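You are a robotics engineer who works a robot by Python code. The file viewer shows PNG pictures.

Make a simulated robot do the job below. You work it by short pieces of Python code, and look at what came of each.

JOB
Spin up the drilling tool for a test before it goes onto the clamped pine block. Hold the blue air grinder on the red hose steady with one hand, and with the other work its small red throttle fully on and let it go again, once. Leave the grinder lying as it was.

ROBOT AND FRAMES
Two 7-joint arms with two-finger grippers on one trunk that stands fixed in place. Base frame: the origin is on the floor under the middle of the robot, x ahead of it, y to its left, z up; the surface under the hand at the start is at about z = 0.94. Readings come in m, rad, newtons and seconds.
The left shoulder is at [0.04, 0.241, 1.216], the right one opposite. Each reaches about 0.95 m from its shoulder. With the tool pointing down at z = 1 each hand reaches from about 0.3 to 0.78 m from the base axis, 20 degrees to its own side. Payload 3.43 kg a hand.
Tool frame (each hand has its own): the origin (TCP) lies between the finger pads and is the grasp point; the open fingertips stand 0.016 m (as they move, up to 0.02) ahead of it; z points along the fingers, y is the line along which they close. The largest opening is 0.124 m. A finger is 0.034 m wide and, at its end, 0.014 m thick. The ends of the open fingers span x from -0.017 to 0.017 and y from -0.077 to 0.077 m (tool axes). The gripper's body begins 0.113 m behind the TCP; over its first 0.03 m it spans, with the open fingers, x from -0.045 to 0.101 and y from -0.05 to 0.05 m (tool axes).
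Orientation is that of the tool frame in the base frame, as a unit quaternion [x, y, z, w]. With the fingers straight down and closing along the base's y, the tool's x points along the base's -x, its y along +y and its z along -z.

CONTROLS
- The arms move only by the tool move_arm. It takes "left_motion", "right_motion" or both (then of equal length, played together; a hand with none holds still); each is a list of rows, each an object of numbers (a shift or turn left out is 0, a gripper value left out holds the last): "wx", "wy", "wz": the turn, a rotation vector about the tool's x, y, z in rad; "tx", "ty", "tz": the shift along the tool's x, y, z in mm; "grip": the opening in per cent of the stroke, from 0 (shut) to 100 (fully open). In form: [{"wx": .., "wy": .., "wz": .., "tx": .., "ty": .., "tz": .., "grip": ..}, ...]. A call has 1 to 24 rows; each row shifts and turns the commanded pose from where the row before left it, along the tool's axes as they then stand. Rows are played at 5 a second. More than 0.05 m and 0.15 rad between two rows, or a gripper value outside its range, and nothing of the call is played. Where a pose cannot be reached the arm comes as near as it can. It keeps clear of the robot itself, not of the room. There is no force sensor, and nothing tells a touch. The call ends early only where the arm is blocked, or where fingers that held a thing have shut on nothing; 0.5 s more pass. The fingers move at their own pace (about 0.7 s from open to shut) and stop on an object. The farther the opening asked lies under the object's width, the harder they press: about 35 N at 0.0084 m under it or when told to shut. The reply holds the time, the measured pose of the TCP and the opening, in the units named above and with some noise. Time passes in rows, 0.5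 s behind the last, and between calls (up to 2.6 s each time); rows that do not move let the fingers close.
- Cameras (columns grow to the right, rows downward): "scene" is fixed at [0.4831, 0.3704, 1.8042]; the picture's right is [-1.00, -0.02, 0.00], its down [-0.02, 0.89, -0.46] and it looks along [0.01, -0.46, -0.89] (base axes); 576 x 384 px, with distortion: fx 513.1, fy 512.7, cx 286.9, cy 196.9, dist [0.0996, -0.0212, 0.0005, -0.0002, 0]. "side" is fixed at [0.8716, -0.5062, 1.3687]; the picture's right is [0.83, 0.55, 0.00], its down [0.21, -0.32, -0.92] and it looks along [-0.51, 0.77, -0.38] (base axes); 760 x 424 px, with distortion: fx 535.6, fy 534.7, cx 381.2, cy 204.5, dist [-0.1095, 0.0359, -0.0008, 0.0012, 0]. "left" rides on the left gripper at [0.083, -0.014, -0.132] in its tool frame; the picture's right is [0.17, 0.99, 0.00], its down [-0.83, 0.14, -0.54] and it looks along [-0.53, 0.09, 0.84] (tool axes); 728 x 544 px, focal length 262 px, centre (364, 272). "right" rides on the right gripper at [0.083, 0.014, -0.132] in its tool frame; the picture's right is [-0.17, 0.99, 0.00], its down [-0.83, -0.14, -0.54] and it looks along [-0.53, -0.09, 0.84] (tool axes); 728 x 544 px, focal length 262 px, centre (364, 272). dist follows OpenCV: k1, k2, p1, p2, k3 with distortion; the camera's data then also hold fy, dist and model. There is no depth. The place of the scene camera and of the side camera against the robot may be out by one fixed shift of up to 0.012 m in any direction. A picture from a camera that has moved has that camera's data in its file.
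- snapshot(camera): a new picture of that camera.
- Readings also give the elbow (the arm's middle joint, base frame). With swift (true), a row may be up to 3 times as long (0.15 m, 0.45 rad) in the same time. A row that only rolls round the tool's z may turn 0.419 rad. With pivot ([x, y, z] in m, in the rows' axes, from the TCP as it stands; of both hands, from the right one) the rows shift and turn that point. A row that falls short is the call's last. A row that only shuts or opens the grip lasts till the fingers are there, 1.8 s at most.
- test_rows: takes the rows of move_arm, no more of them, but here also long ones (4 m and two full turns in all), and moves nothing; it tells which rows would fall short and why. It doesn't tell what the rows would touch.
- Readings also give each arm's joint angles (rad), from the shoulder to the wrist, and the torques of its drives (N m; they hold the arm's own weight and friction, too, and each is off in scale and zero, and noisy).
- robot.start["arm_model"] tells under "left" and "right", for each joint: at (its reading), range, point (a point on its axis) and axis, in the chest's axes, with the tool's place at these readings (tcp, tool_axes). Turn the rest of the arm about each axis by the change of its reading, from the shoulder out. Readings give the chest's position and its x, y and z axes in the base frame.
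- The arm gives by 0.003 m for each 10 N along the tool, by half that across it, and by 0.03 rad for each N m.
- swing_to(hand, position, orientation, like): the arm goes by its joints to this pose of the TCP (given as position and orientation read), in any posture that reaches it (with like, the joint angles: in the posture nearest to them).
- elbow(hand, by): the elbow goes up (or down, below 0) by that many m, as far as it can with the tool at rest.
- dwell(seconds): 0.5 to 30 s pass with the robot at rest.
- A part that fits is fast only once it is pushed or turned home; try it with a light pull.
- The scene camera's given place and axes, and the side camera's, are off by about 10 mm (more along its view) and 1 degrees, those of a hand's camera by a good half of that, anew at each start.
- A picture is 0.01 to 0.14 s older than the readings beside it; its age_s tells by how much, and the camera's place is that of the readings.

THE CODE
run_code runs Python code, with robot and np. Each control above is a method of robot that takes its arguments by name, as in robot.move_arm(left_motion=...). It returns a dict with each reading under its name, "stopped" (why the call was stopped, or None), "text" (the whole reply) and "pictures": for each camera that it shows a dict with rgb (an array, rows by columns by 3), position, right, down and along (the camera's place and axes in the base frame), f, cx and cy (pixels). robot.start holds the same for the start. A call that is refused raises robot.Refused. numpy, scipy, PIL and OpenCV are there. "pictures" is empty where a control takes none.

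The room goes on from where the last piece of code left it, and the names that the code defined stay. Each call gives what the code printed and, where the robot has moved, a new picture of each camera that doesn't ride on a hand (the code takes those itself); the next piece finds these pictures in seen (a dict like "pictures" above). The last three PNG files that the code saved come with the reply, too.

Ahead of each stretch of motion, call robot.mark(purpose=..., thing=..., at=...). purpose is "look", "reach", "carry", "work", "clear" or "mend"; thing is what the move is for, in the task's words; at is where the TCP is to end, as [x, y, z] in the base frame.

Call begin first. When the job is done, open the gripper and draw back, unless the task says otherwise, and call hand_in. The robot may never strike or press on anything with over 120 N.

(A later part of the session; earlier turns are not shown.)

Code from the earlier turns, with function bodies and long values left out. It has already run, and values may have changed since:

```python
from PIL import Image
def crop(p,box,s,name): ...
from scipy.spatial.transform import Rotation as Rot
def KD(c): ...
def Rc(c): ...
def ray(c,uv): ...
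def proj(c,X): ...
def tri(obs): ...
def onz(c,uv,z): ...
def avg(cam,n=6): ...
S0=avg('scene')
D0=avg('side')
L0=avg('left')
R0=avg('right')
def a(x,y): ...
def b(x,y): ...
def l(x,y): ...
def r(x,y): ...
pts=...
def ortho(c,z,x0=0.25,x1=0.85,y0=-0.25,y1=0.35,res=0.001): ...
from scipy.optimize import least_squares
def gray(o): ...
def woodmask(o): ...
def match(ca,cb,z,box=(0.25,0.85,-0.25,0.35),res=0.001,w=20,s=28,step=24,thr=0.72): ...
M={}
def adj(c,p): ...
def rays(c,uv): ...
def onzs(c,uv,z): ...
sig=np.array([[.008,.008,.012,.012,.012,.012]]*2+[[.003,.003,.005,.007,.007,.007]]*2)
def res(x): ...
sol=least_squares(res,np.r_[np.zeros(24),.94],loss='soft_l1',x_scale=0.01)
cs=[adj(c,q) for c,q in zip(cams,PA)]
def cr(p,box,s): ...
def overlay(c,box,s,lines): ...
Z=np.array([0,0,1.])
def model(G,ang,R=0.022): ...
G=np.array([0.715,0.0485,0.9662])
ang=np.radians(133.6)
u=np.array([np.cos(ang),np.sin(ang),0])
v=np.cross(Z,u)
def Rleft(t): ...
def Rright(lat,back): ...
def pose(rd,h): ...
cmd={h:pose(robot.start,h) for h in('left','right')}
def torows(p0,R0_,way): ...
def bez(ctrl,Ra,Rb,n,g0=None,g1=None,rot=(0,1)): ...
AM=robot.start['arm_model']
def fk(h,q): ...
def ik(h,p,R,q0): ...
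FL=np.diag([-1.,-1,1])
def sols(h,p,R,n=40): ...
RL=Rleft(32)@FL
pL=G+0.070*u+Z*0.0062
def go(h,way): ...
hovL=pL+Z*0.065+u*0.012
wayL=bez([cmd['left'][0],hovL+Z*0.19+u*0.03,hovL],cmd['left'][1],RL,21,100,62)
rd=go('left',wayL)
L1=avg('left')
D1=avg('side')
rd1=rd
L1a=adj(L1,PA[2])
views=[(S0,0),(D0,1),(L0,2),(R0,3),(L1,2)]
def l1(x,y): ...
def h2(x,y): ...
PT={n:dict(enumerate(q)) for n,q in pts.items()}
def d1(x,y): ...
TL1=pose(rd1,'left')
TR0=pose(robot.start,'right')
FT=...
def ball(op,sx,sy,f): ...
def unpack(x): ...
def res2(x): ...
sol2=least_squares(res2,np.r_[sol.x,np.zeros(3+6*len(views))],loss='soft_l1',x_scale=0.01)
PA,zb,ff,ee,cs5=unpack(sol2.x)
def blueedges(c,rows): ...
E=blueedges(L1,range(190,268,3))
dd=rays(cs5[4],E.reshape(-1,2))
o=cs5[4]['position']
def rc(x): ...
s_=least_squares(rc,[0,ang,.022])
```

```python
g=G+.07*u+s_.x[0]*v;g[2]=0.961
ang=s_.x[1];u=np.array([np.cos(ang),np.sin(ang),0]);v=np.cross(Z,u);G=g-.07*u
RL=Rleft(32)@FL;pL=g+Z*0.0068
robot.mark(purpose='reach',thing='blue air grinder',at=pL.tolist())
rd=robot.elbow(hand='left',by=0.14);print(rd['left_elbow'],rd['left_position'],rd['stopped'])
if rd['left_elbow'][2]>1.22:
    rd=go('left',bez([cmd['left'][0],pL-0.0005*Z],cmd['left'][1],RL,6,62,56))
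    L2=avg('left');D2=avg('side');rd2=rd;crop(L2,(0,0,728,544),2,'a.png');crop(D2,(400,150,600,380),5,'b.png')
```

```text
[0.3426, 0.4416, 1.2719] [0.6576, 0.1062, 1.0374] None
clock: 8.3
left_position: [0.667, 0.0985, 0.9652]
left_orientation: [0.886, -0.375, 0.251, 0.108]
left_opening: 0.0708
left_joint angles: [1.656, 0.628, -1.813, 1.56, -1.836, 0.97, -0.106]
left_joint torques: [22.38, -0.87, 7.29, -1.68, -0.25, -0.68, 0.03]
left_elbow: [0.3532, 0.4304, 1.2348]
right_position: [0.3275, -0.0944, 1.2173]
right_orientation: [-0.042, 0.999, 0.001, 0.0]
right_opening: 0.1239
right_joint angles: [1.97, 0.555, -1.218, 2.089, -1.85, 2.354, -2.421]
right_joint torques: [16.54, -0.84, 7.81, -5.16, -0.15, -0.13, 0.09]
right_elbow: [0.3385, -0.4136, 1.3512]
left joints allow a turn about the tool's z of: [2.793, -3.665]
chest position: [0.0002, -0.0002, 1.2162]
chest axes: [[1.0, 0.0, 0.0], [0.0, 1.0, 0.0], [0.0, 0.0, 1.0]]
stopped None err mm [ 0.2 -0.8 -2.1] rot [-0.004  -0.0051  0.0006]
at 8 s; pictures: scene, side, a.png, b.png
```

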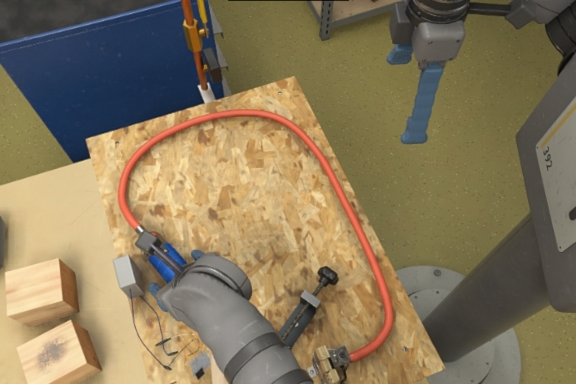

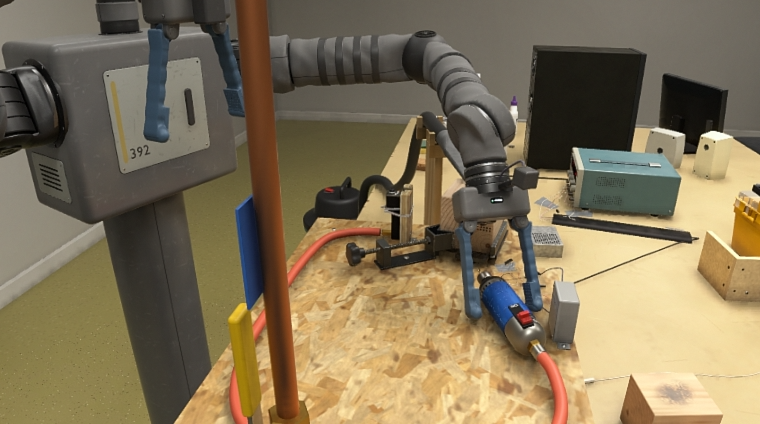

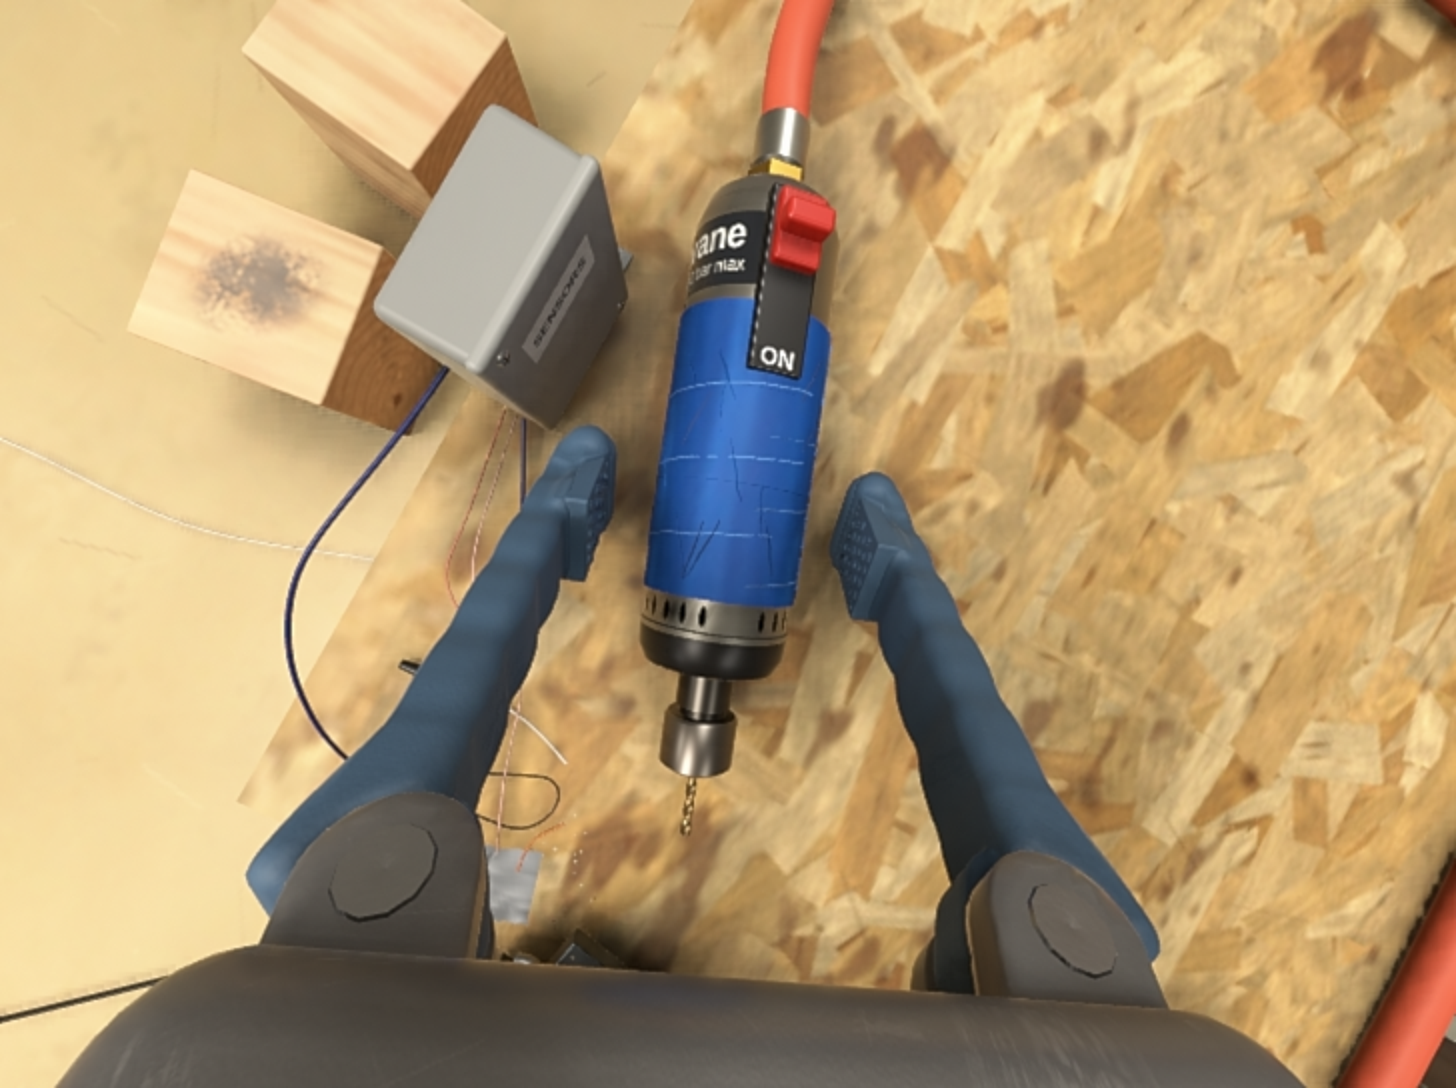

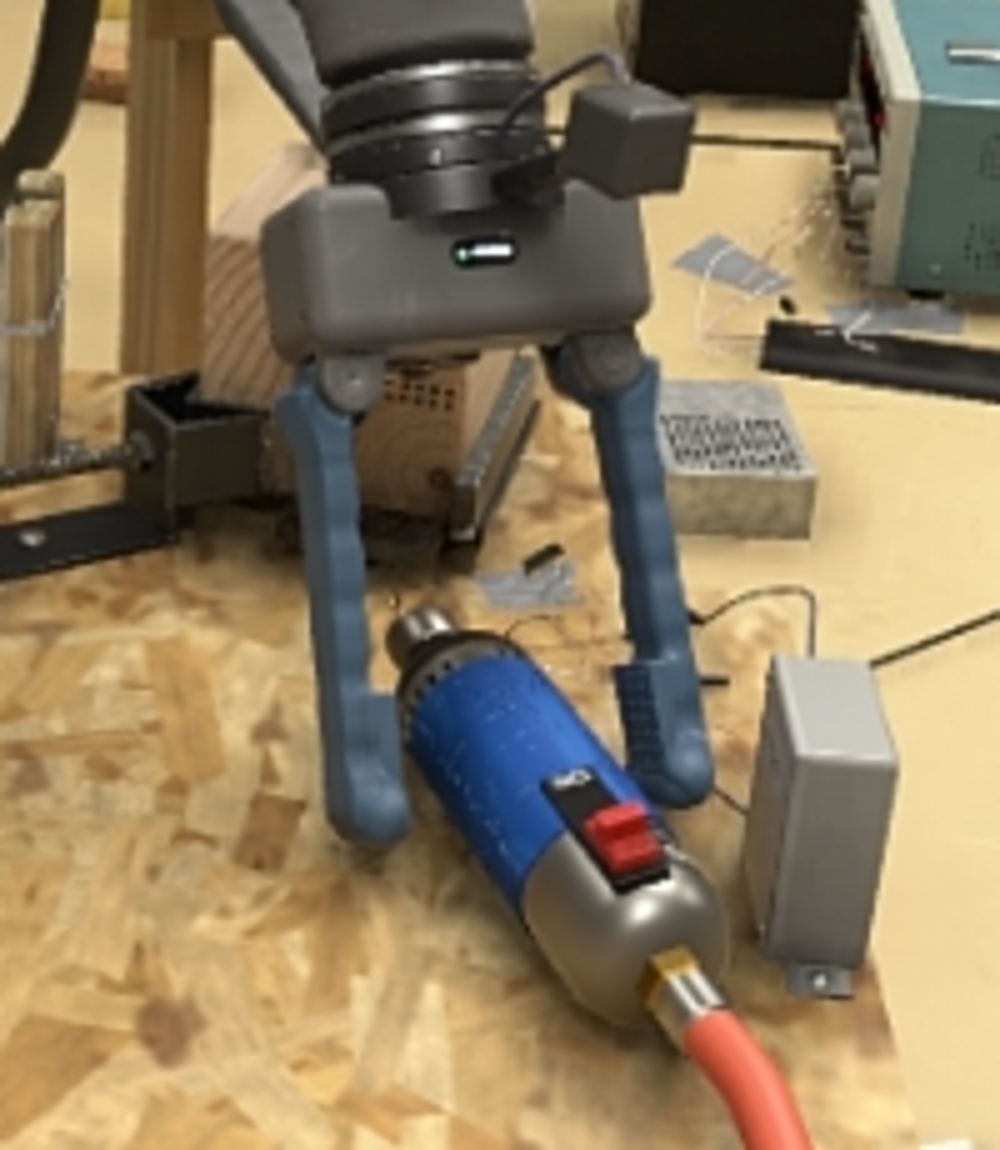

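```python
robot.mark(purpose='reach',thing='blue air grinder',at=pL.tolist())
rd=go('left',[(pL,RL,40),(pL,RL,26)])
L3=avg('left');D3=avg('side');rd3=rd;crop(L3,(250,30,480,430),3,'a.png');crop(D3,(450,250,590,380),7,'b.png');crop(L3,(355,75,445,195),10,'c.png')
```

```text
clock: 9.4
left_position: [0.667, 0.0984, 0.965]
left_orientation: [0.886, -0.375, 0.251, 0.108]
left_opening: 0.0438
left_joint angles: [1.656, 0.628, -1.813, 1.56, -1.836, 0.969, -0.106]
left_joint torques: [22.23, 1.07, 7.04, -2.01, -0.36, -0.33, -0.07]
left_elbow: [0.3532, 0.4304, 1.2348]
right_position: [0.3275, -0.0946, 1.2172]
right_orientation: [-0.042, 0.999, 0.001, -0.001]
right_opening: 0.1239
right_joint angles: [1.97, 0.557, -1.218, 2.089, -1.85, 2.354, -2.421]
right_joint torques: [16.39, -0.57, 7.71, -5.35, -0.11, -0.18, 0.07]
right_elbow: [0.3381, -0.4065, 1.3519]
left joints allow a turn about the tool's z of: [2.793, -3.665]
chest position: [0.0002, -0.0003, 1.2162]
chest axes: [[1.0, -0.0002, 0.0], [0.0002, 1.0, 0.0001], [0.0, -0.0001, 1.0]]
stopped None err mm [ 0.2 -0.9 -2.8] rot [-0.004  -0.0051  0.0006]
at 9 s; pictures: scene, side, a.png, b.png, c.png
```

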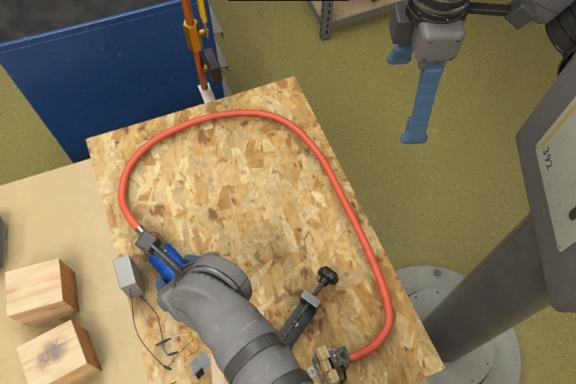

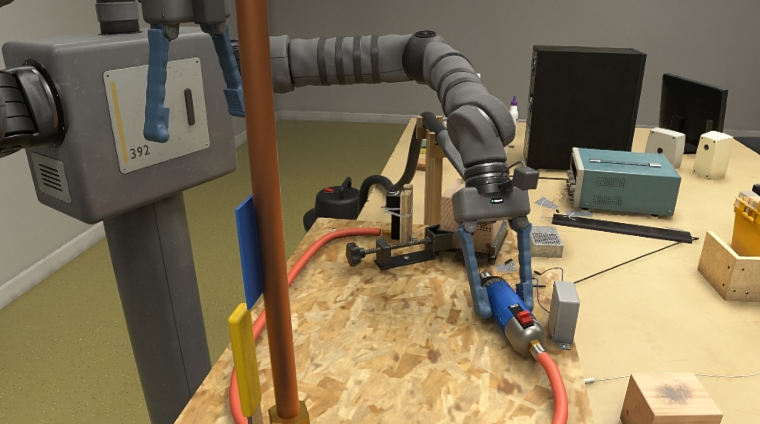

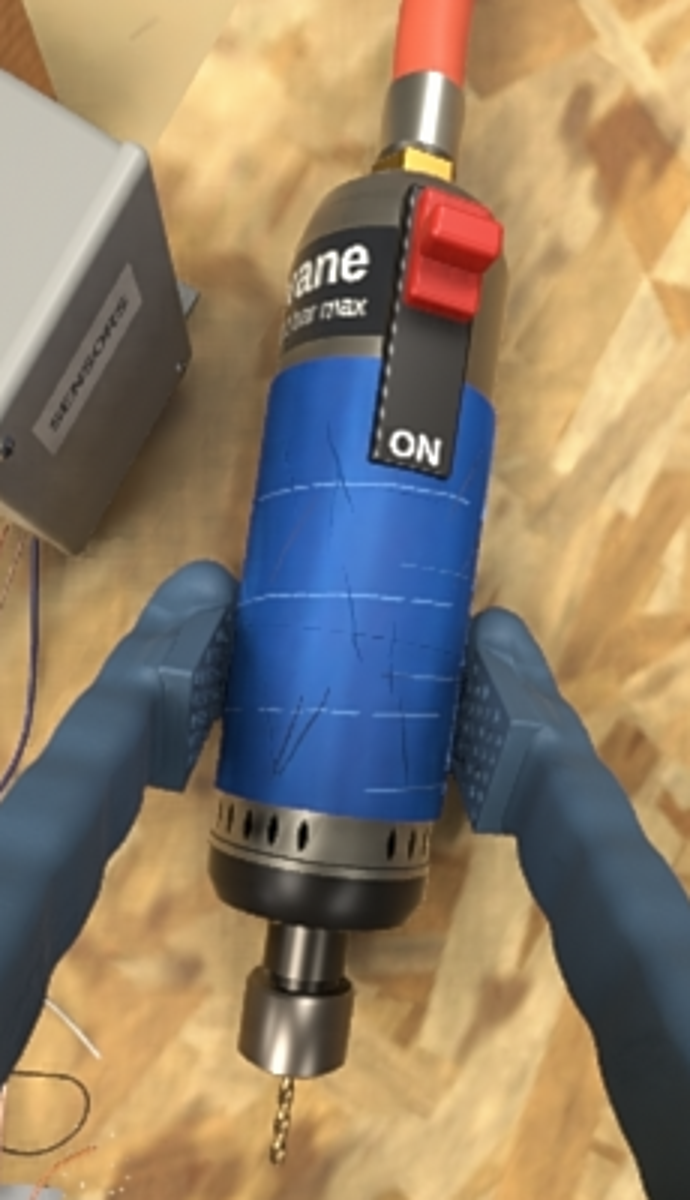

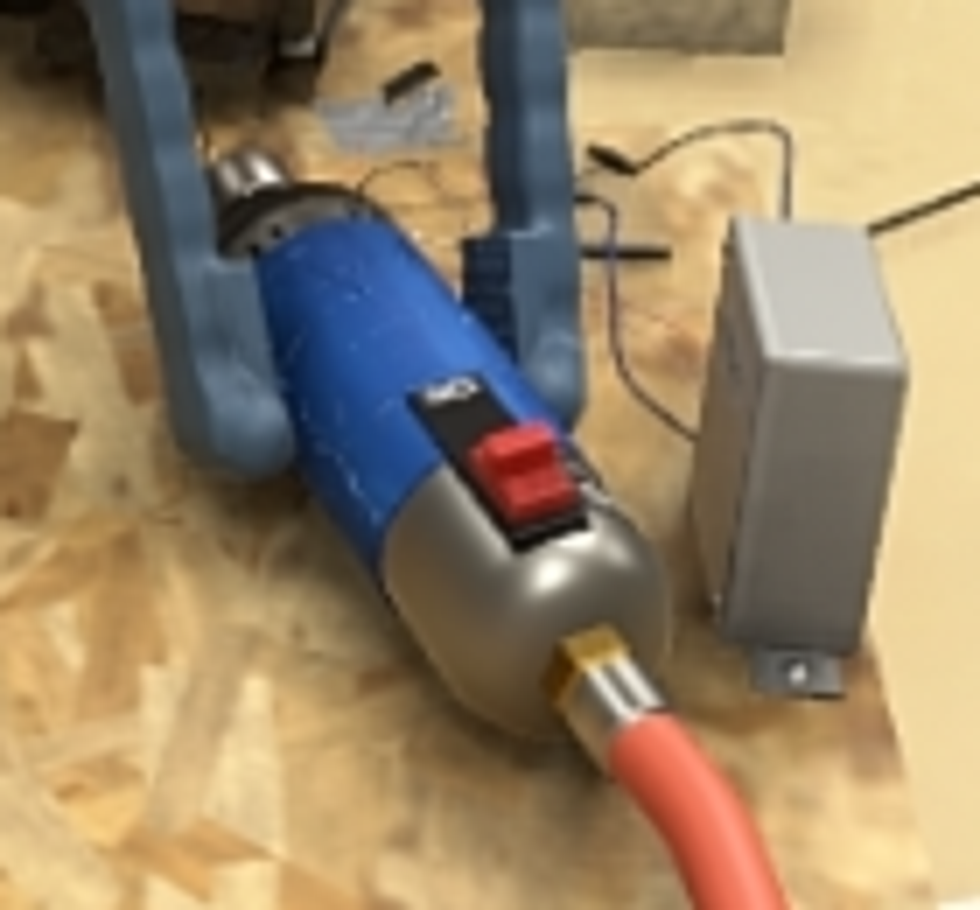

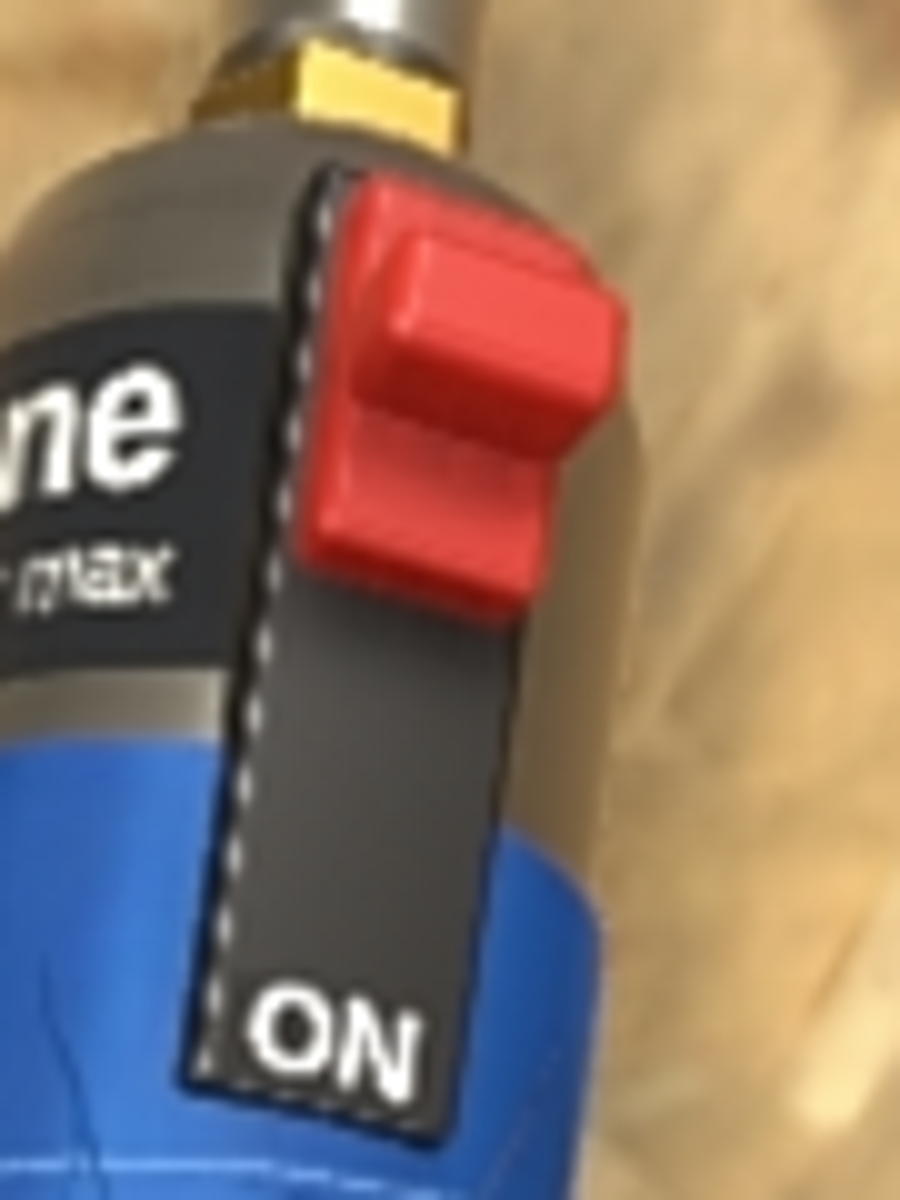

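```python
views=views[:5]+[(L3,2)]
L3a=adj(L3,PA[2])
for i in (0,1,3,4):
    M[i,5]=match(cs5[i],L3a,zb,s=8);print(i,len(M[i,5]))
def l3(x,y): return (355+(x+.5)/10-.5,75+(y+.5)/10-.5)
def d3(x,y): return (450+(x+.5)/7-.5,250+(y+.5)/7-.5)
def d2(x,y): return (400+(x+.5)/5-.5,150+(y+.5)/5-.5)
TL2=pose(rd2,'left')
FT=FT[:7]+[(1,TL2,.0708,1,1,d2(376,807)),(1,TL2,.0708,1,-1,d2(683,774))]
sol3=least_squares(res2,np.r_[sol2.x,np.zeros(6)],loss='soft_l1',x_scale=0.01)
PA,zb,ff,ee,cs6=unpack(sol3.x);print(PA,zb,ff,sol3.fun[-18:].round(1))
cL,cD=cs6[5],cs6[1]
def loc(X): return (np.array([(X-G)@u,(X-G)@v,X[2]-G[2]])*1000).round(1)
for n,p,q in [('ON',(335,1042),(448,391)),('plate front far',(205,1085),(477,374)),('plate front near',(445,1135),(407,389)),('plate rear far',(330,165),(586,515)),
   ('ridge top c',(510,315),(517,442)),('ridge rear far',(412,232),(552,440)),('ridge rear near',(622,295),(497,456)),('ridge front near',(605,395),(485,438)),('ridge front far',(393,330),(540,424)),
   ('base rear far',(372,178),(572,480)),('base rear near',(580,243),(515,497)),('base front near',(538,578),(470,446))]:
    X,e=tri([(cL,l3(*p)),(cD,d3(*q))]);print(n,X,loc(X),e)
```

```text
0 98
1 85
3 93
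4 83
[[ 0.002   0.0053  0.0122 -0.0061 -0.0042 -0.0126]
 [-0.0029  0.0085  0.0005  0.0019  0.0014  0.0037]
 [-0.0001  0.006   0.0058  0.0029 -0.0002 -0.0039]
 [-0.0054 -0.0052 -0.0074 -0.0029  0.0006  0.0089]] 0.9382689347703499 [ 0.0015  0.001  -0.0003] [ 0.2  1.   0.9  0.2  0.6 -0.3 -0.6  1.3 -2.5  0.  -0.3 -0.2  1.2 -0.7
  1.4  1.6  0.1  0.7]
ON [0.6941 0.0649 0.9835] [26.3  4.4 22.5] [0.0001, 0.0001]
plate front far [0.6966 0.072  0.9842] [29.7 -2.2 23.2] [0.0003, 0.0003]
plate front near [0.6871 0.0628 0.9826] [29.7 10.9 21.6] [0.0001, 0.0001]
plate rear far [0.7289 0.0388 0.9844] [-16.6  -2.3  23.4] [0.0, 0.0]
ridge top c [0.7148 0.0409 0.9933] [-5.3  6.4 32.3] [0.0001, 0.0001]
ridge rear far [0.7201 0.043  0.9944] [-7.5  1.1 33.4] [0.0, 0.0]
ridge rear near [0.7128 0.0356 0.9928] [-7.8 11.5 31.8] [0.0002, 0.0002]
ridge front near [0.7094 0.0393 0.9932] [-2.7 11.4 32.2] [0.0001, 0.0001]
ridge front far [0.7169 0.0466 0.9946] [-2.7  0.9 33.6] [0.0001, 0.0001]
base rear far [0.7252 0.0403 0.9895] [-13.   -0.7  28.5] [0.0, 0.0]
base rear near [0.7177 0.0327 0.9877] [-13.2  10.   26.7] [0.0002, 0.0002]
base front near [0.7056 0.0441 0.9874] [ 3.4 10.7 26.4] [0.0001, 0.0001]
at 9 s; pictures: none, as the robot has not moved
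```

```python
def W(s,vv,h): return G+(s*u+vv*v+h*Z)/1000
RR=Rright(20,10)@FL
print(RR.T@u,RR.T@v)
BT=np.array([-0.0105,-0.0072,0.011])   # leading finger, low end of its rounded tip
def tcpfor(s,vv,h): return W(s,vv,h)-RR@BT
hovR=tcpfor(-28,9.5,47)
wayR=bez([cmd['right'][0],hovR+Z*0.14+v*0.07-u*0.03,hovR],cmd['right'][1],RR,23,100,0)
q=np.array(AM['right']['at'])
for p,R_,_ in wayR: q,e=ik('right',p,R_,q);print(p,q[3].round(2),q[6].round(2),round(e,4))
rows=torows(*cmd['right'],wayR);print(max(np.linalg.norm([r_['wx'],r_['wy'],r_['wz']]) for r_ in rows))
t=robot.test_rows(right_motion=torows(*cmd['right'],wayR+[(tcpfor(10,9.5,34.5),RR,None)]))['text'];print(t)
if t.startswith('every row'):
    robot.mark(purpose='reach',thing='small red throttle',at=tcpfor(-17,9.5,34.5).tolist())
    rd=go('right',wayR);rd4=rd
    L4=avg('left');D4=avg('side');R4=avg('right');crop(L4,(320,0,520,220),5,'a.png');crop(D4,(480,250,590,360),9,'b.png');crop(R4,(270,170,470,370),5,'c.png')
```

```text
[ 0.     -0.9848  0.1736] [-0.9397 -0.0594 -0.3368]
[ 0.3366 -0.0933  1.2159] 2.06 -2.4 0.0
[ 0.349  -0.0918  1.214 ] 2.03 -2.38 0.0
[ 0.3644 -0.0899  1.2115] 1.99 -2.34 0.0
[ 0.3823 -0.0876  1.2084] 1.94 -2.3 0.0
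[ 0.4025 -0.0849  1.2047] 1.88 -2.25 0.0
[ 0.4247 -0.0818  1.2004] 1.81 -2.2 0.0
[ 0.4485 -0.0783  1.1954] 1.74 -2.13 0.0
[ 0.4735 -0.0744  1.1896] 1.66 -2.06 0.0
[ 0.4994 -0.07    1.183 ] 1.57 -1.99 0.0
[ 0.5258 -0.0652  1.1756] 1.48 -1.91 0.0
[ 0.5524 -0.0599  1.1673] 1.39 -1.82 0.0
[ 0.5787 -0.0542  1.158 ] 1.29 -1.74 0.0
[ 0.6044 -0.048   1.1477] 1.19 -1.65 0.0
[ 0.6289 -0.0413  1.1363] 1.09 -1.56 0.0
[ 0.6519 -0.0341  1.1238] 0.99 -1.47 0.0
[ 0.6728 -0.0266  1.1104] 0.89 -1.38 0.0
[ 0.6911 -0.0188  1.0961] 0.79 -1.29 0.0
[ 0.7065 -0.0108  1.0814] 0.7 -1.21 0.0
[ 0.7187 -0.003   1.0665] 0.62 -1.13 0.0
[0.7276 0.0044 1.0523] 0.56 -1.04 0.0
[0.7337 0.011  1.0395] 0.52 -0.97 0.0
[0.7374 0.0165 1.0287] 0.5 -0.9 0.0
[0.7394 0.0206 1.0206] 0.5 -0.84 0.0
0.14030219253378687
every row is in reach
clock: 14.8
left_position: [0.667, 0.0988, 0.965]
left_orientation: [0.886, -0.375, 0.251, 0.106]
left_opening: 0.0438
left_joint angles: [1.656, 0.628, -1.813, 1.56, -1.836, 0.97, -0.105]
left_joint torques: [22.99, -0.37, 7.61, -1.32, -0.17, -0.72, 0.05]
left_elbow: [0.3532, 0.4304, 1.2348]
right_position: [0.7374, 0.0209, 1.0223]
right_orientation: [0.903, 0.383, 0.127, -0.144]
right_opening: 0.0
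right_joint angles: [1.515, -0.023, -1.148, 0.534, -2.243, 1.735, -0.819]
right_joint torques: [28.53, -0.75, 4.77, 3.22, 0.05, -0.31, 0.09]
right_elbow: [0.4065, -0.2021, 1.2074]
right joints allow a turn about the tool's z of: [3.84, -2.094]
chest position: [0.0002, -0.0002, 1.2162]
chest axes: [[1.0, 0.0, 0.0], [0.0, 1.0, 0.0], [0.0, 0.0, 1.0]]
stopped None err mm [-2.   0.3  1.7] rot [-0.0004 -0.0021  0.0004]
at 15 s; pictures: scene, side, a.png, b.png, c.png
```

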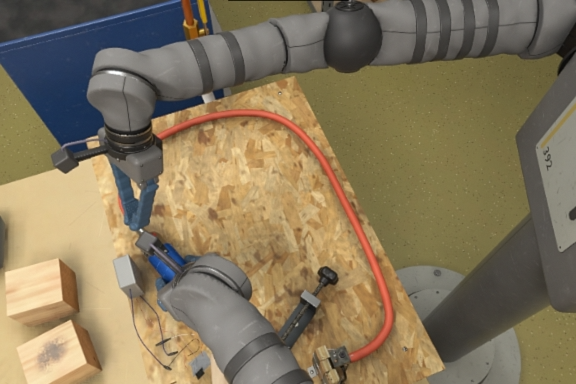

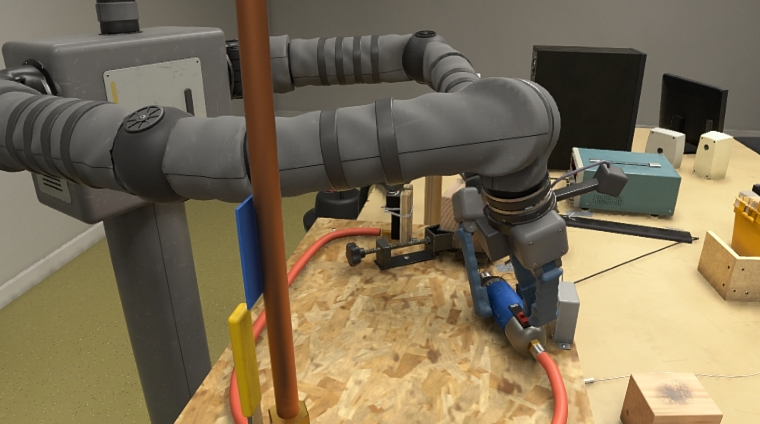

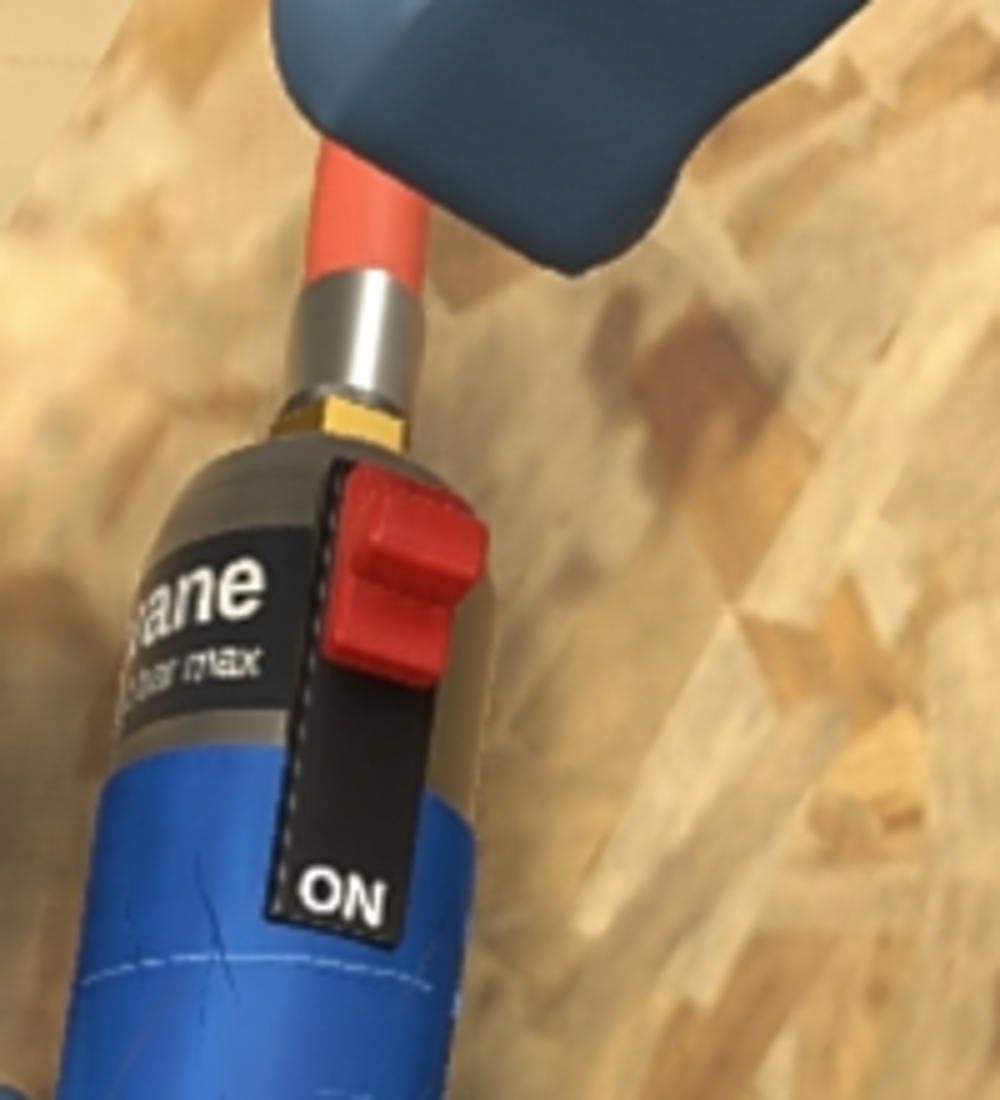

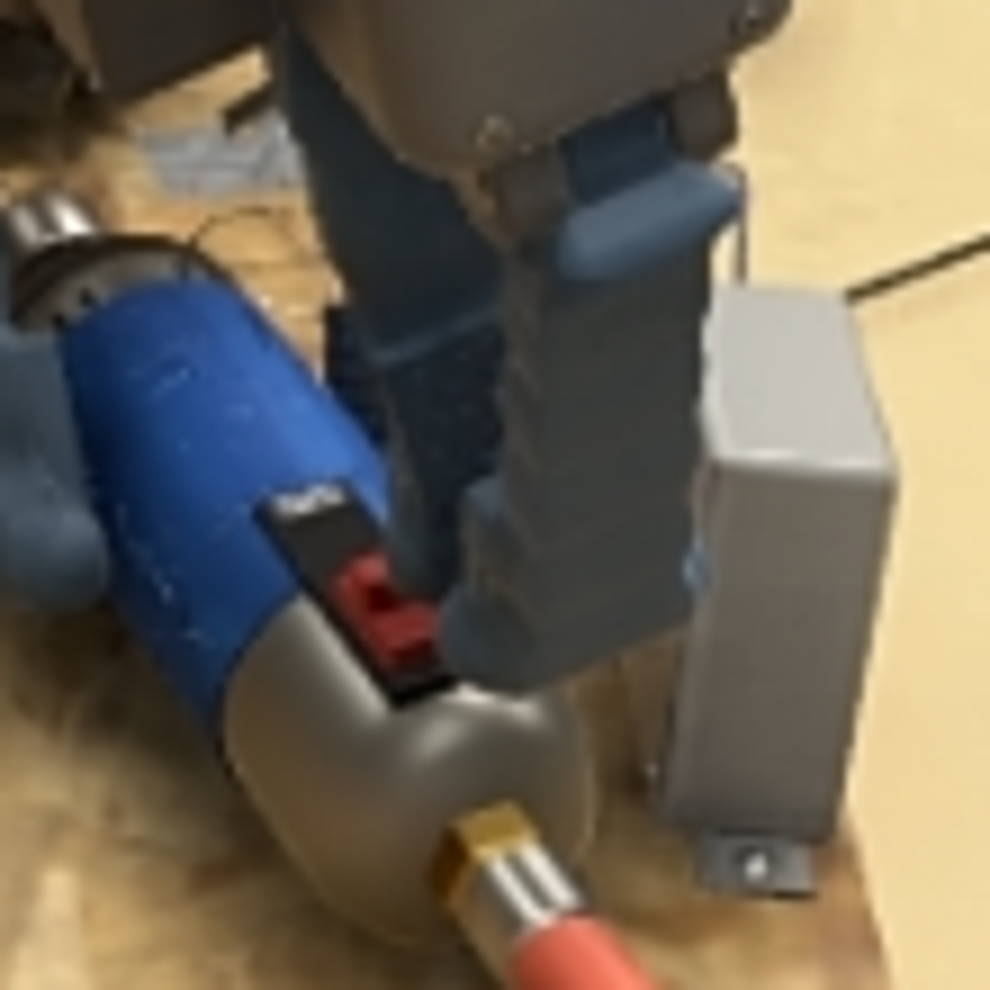

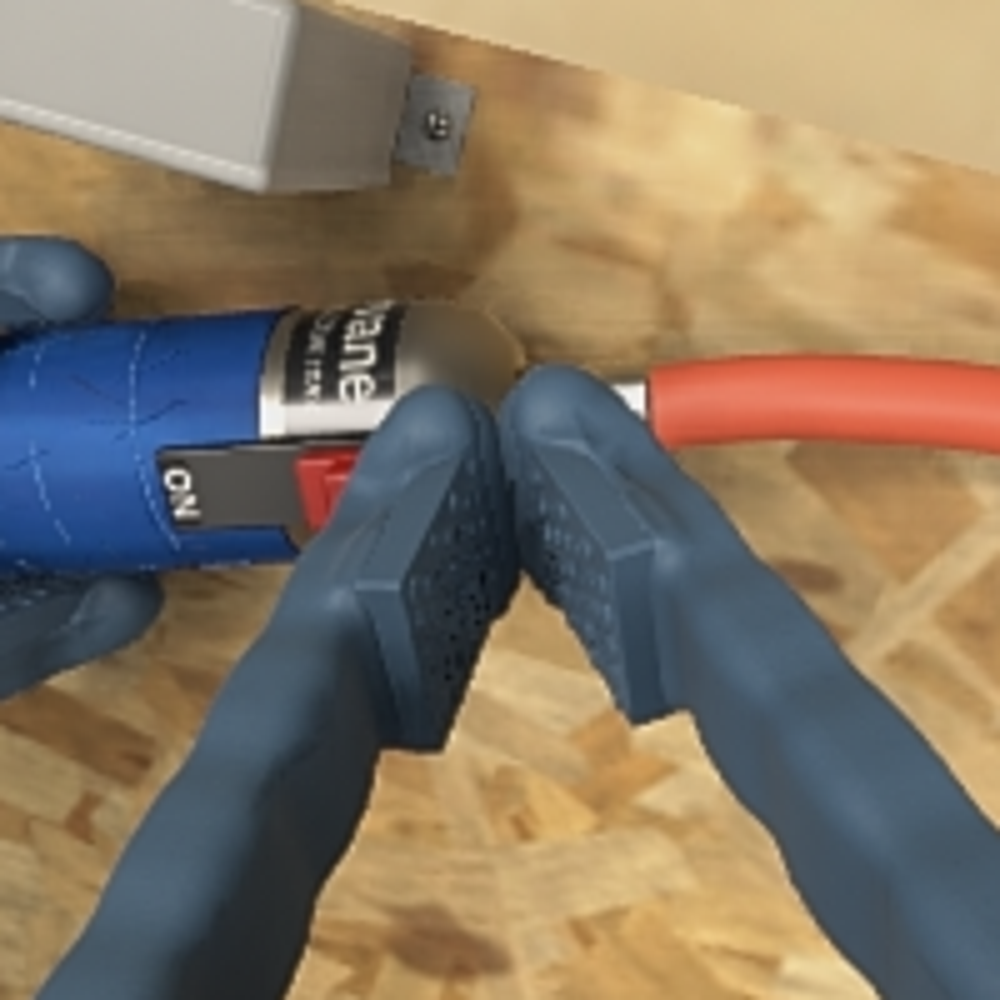

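```python
def circ(c,X,r):
    d=X-c['position'];d/=np.linalg.norm(d);e1=np.cross(d,Z+.1);e1/=np.linalg.norm(e1);e2=np.cross(d,e1)
    return [X+r*(np.cos(k)*e1+np.sin(k)*e2) for k in np.linspace(0,2*np.pi,40)]
def slider(ds=0):
    return [[W(-7.8+ds,1,33.5),W(-7.8+ds,11.5,32),W(-2.7+ds,11.5,32),W(-2.7+ds,1,33.5),W(-7.8+ds,1,33.5)],
            [W(-13.1+ds,-.4,28.3),W(-13.1+ds,10.4,26.6),W(3.4+ds,10.4,26.6),W(3.4+ds,-.4,28.3),W(-13.1+ds,-.4,28.3)],
            [W(-16.6,-2.3,23.3),W(29.7,-2.2,23.2),W(29.7,10.9,21.6)]]
def show(rd,Lx,Dx,Rx,ds=0,off=np.zeros(3)):
    p,R=pose(rd,'right');B=[p+off+R@np.array([sx*.0105,sy*.0072,.011]) for sx in(-1,1) for sy in(-1,1)]
    print([loc(x) for x in B])
    for c,box,s,n in [(adj(adj(Lx,PA[2]),ee[5]),(320,0,520,200),5,'a'),(adj(Dx,PA[1]),(490,275,570,345),12,'b'),(adj(Rx,PA[3]),(290,210,430,330),7,'c')]:
        Image.fromarray(overlay(c,box,s,[circ(c,x,.007) for x in B]+slider(ds))).save(n+'.png')
show(rd4,L4,D4,R4)
```

```text
[array([-26.4,  10.7,  48.7]), array([-40.6,   9.9,  46.4]), array([-26.4,  -9. ,  55.9]), array([-40.6,  -9.9,  53.5])]
at 15 s; pictures: a.png, b.png, c.png
```

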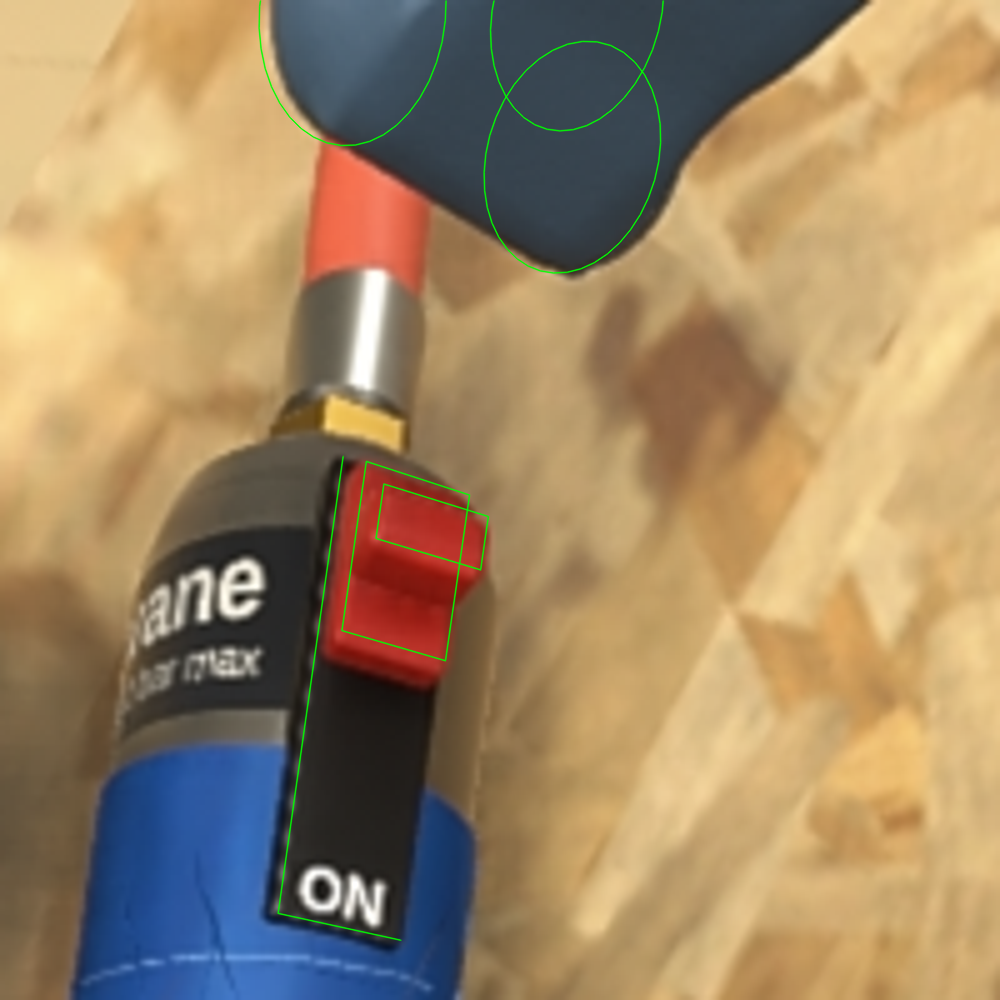

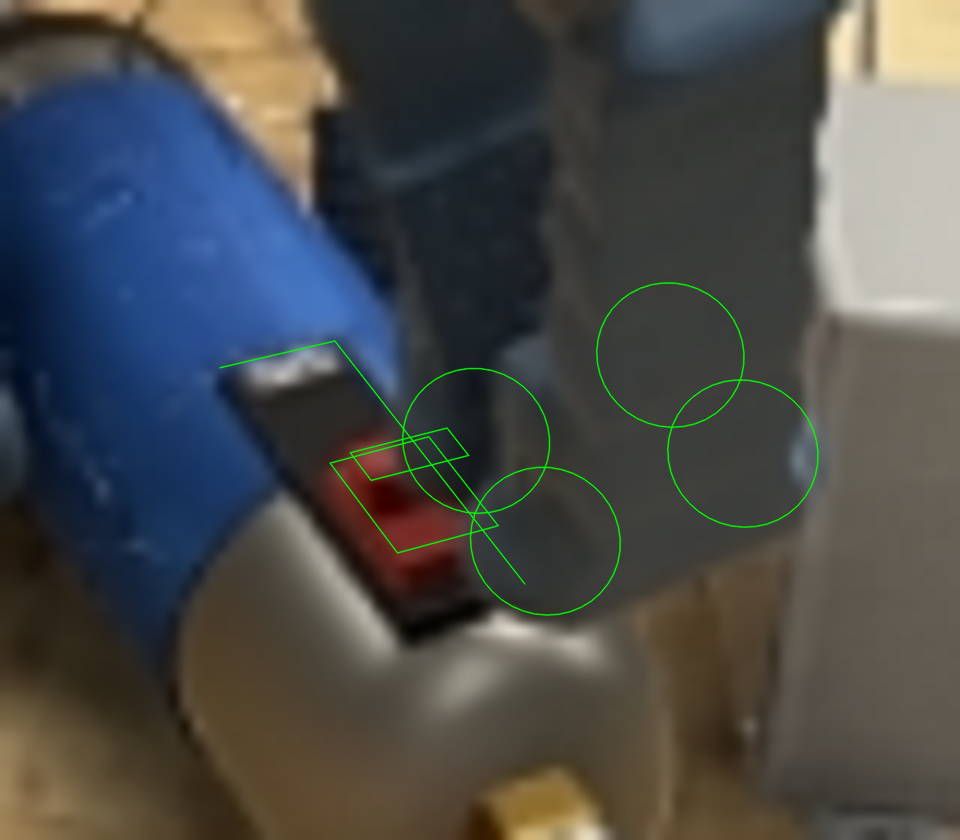

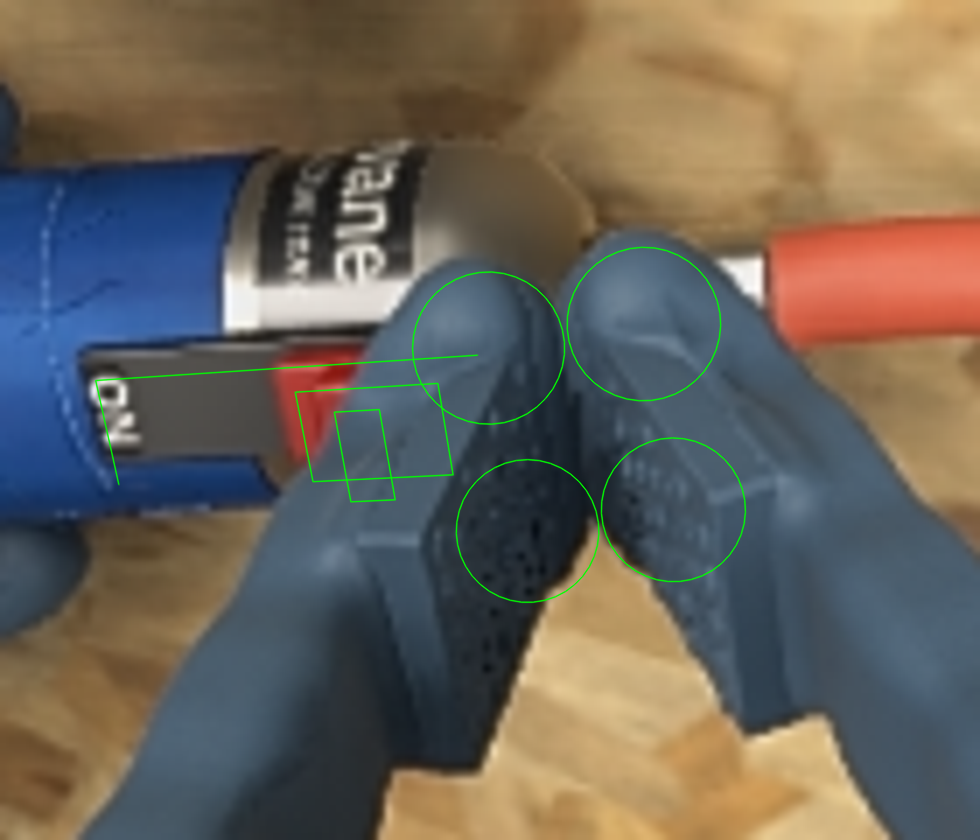

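```python
robot.mark(purpose='reach',thing='small red throttle',at=tcpfor(-20,7.8,33.5).tolist())
rd=go('right',[(tcpfor(*p),RR,None) for p in [(-27,8.8,41),(-24.5,8.2,36),(-20,7.8,33.5)]]);rd5=rd
L5=avg('left');D5=avg('side');R5=avg('right');show(rd,L5,D5,R5)
```

```text
clock: 16.0
left_position: [0.667, 0.0988, 0.965]
left_orientation: [0.886, -0.375, 0.251, 0.107]
left_opening: 0.0438
left_joint angles: [1.656, 0.628, -1.813, 1.56, -1.836, 0.97, -0.105]
left_joint torques: [22.46, -0.7, 7.51, -1.56, -0.22, -0.75, 0.04]
left_elbow: [0.3532, 0.4304, 1.2348]
right_position: [0.7345, 0.0274, 1.0085]
right_orientation: [0.904, 0.383, 0.127, -0.143]
right_opening: 0.0
right_joint angles: [1.477, -0.037, -1.089, 0.546, -2.316, 1.733, -0.81]
right_joint torques: [27.48, -1.3, 5.32, 3.47, 0.05, -0.21, 0.03]
right_elbow: [0.4028, -0.199, 1.1951]
right joints allow a turn about the tool's z of: [3.84, -2.269]
chest position: [0.0002, -0.0002, 1.2162]
chest axes: [[1.0, 0.0, 0.0], [0.0, 1.0, 0.0], [0.0, 0.0, 1.0]]
stopped None err mm [-0.5 -0.1  1.4] rot [-0.0025 -0.0031  0.0009]
[array([-19.7,   8.3,  34.9]), array([-33.9,   7.4,  32.6]), array([-19.7, -11.5,  42. ]), array([-33.9, -12.3,  39.7])]
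at 16 s; pictures: scene, side, a.png, b.png, c.png
```

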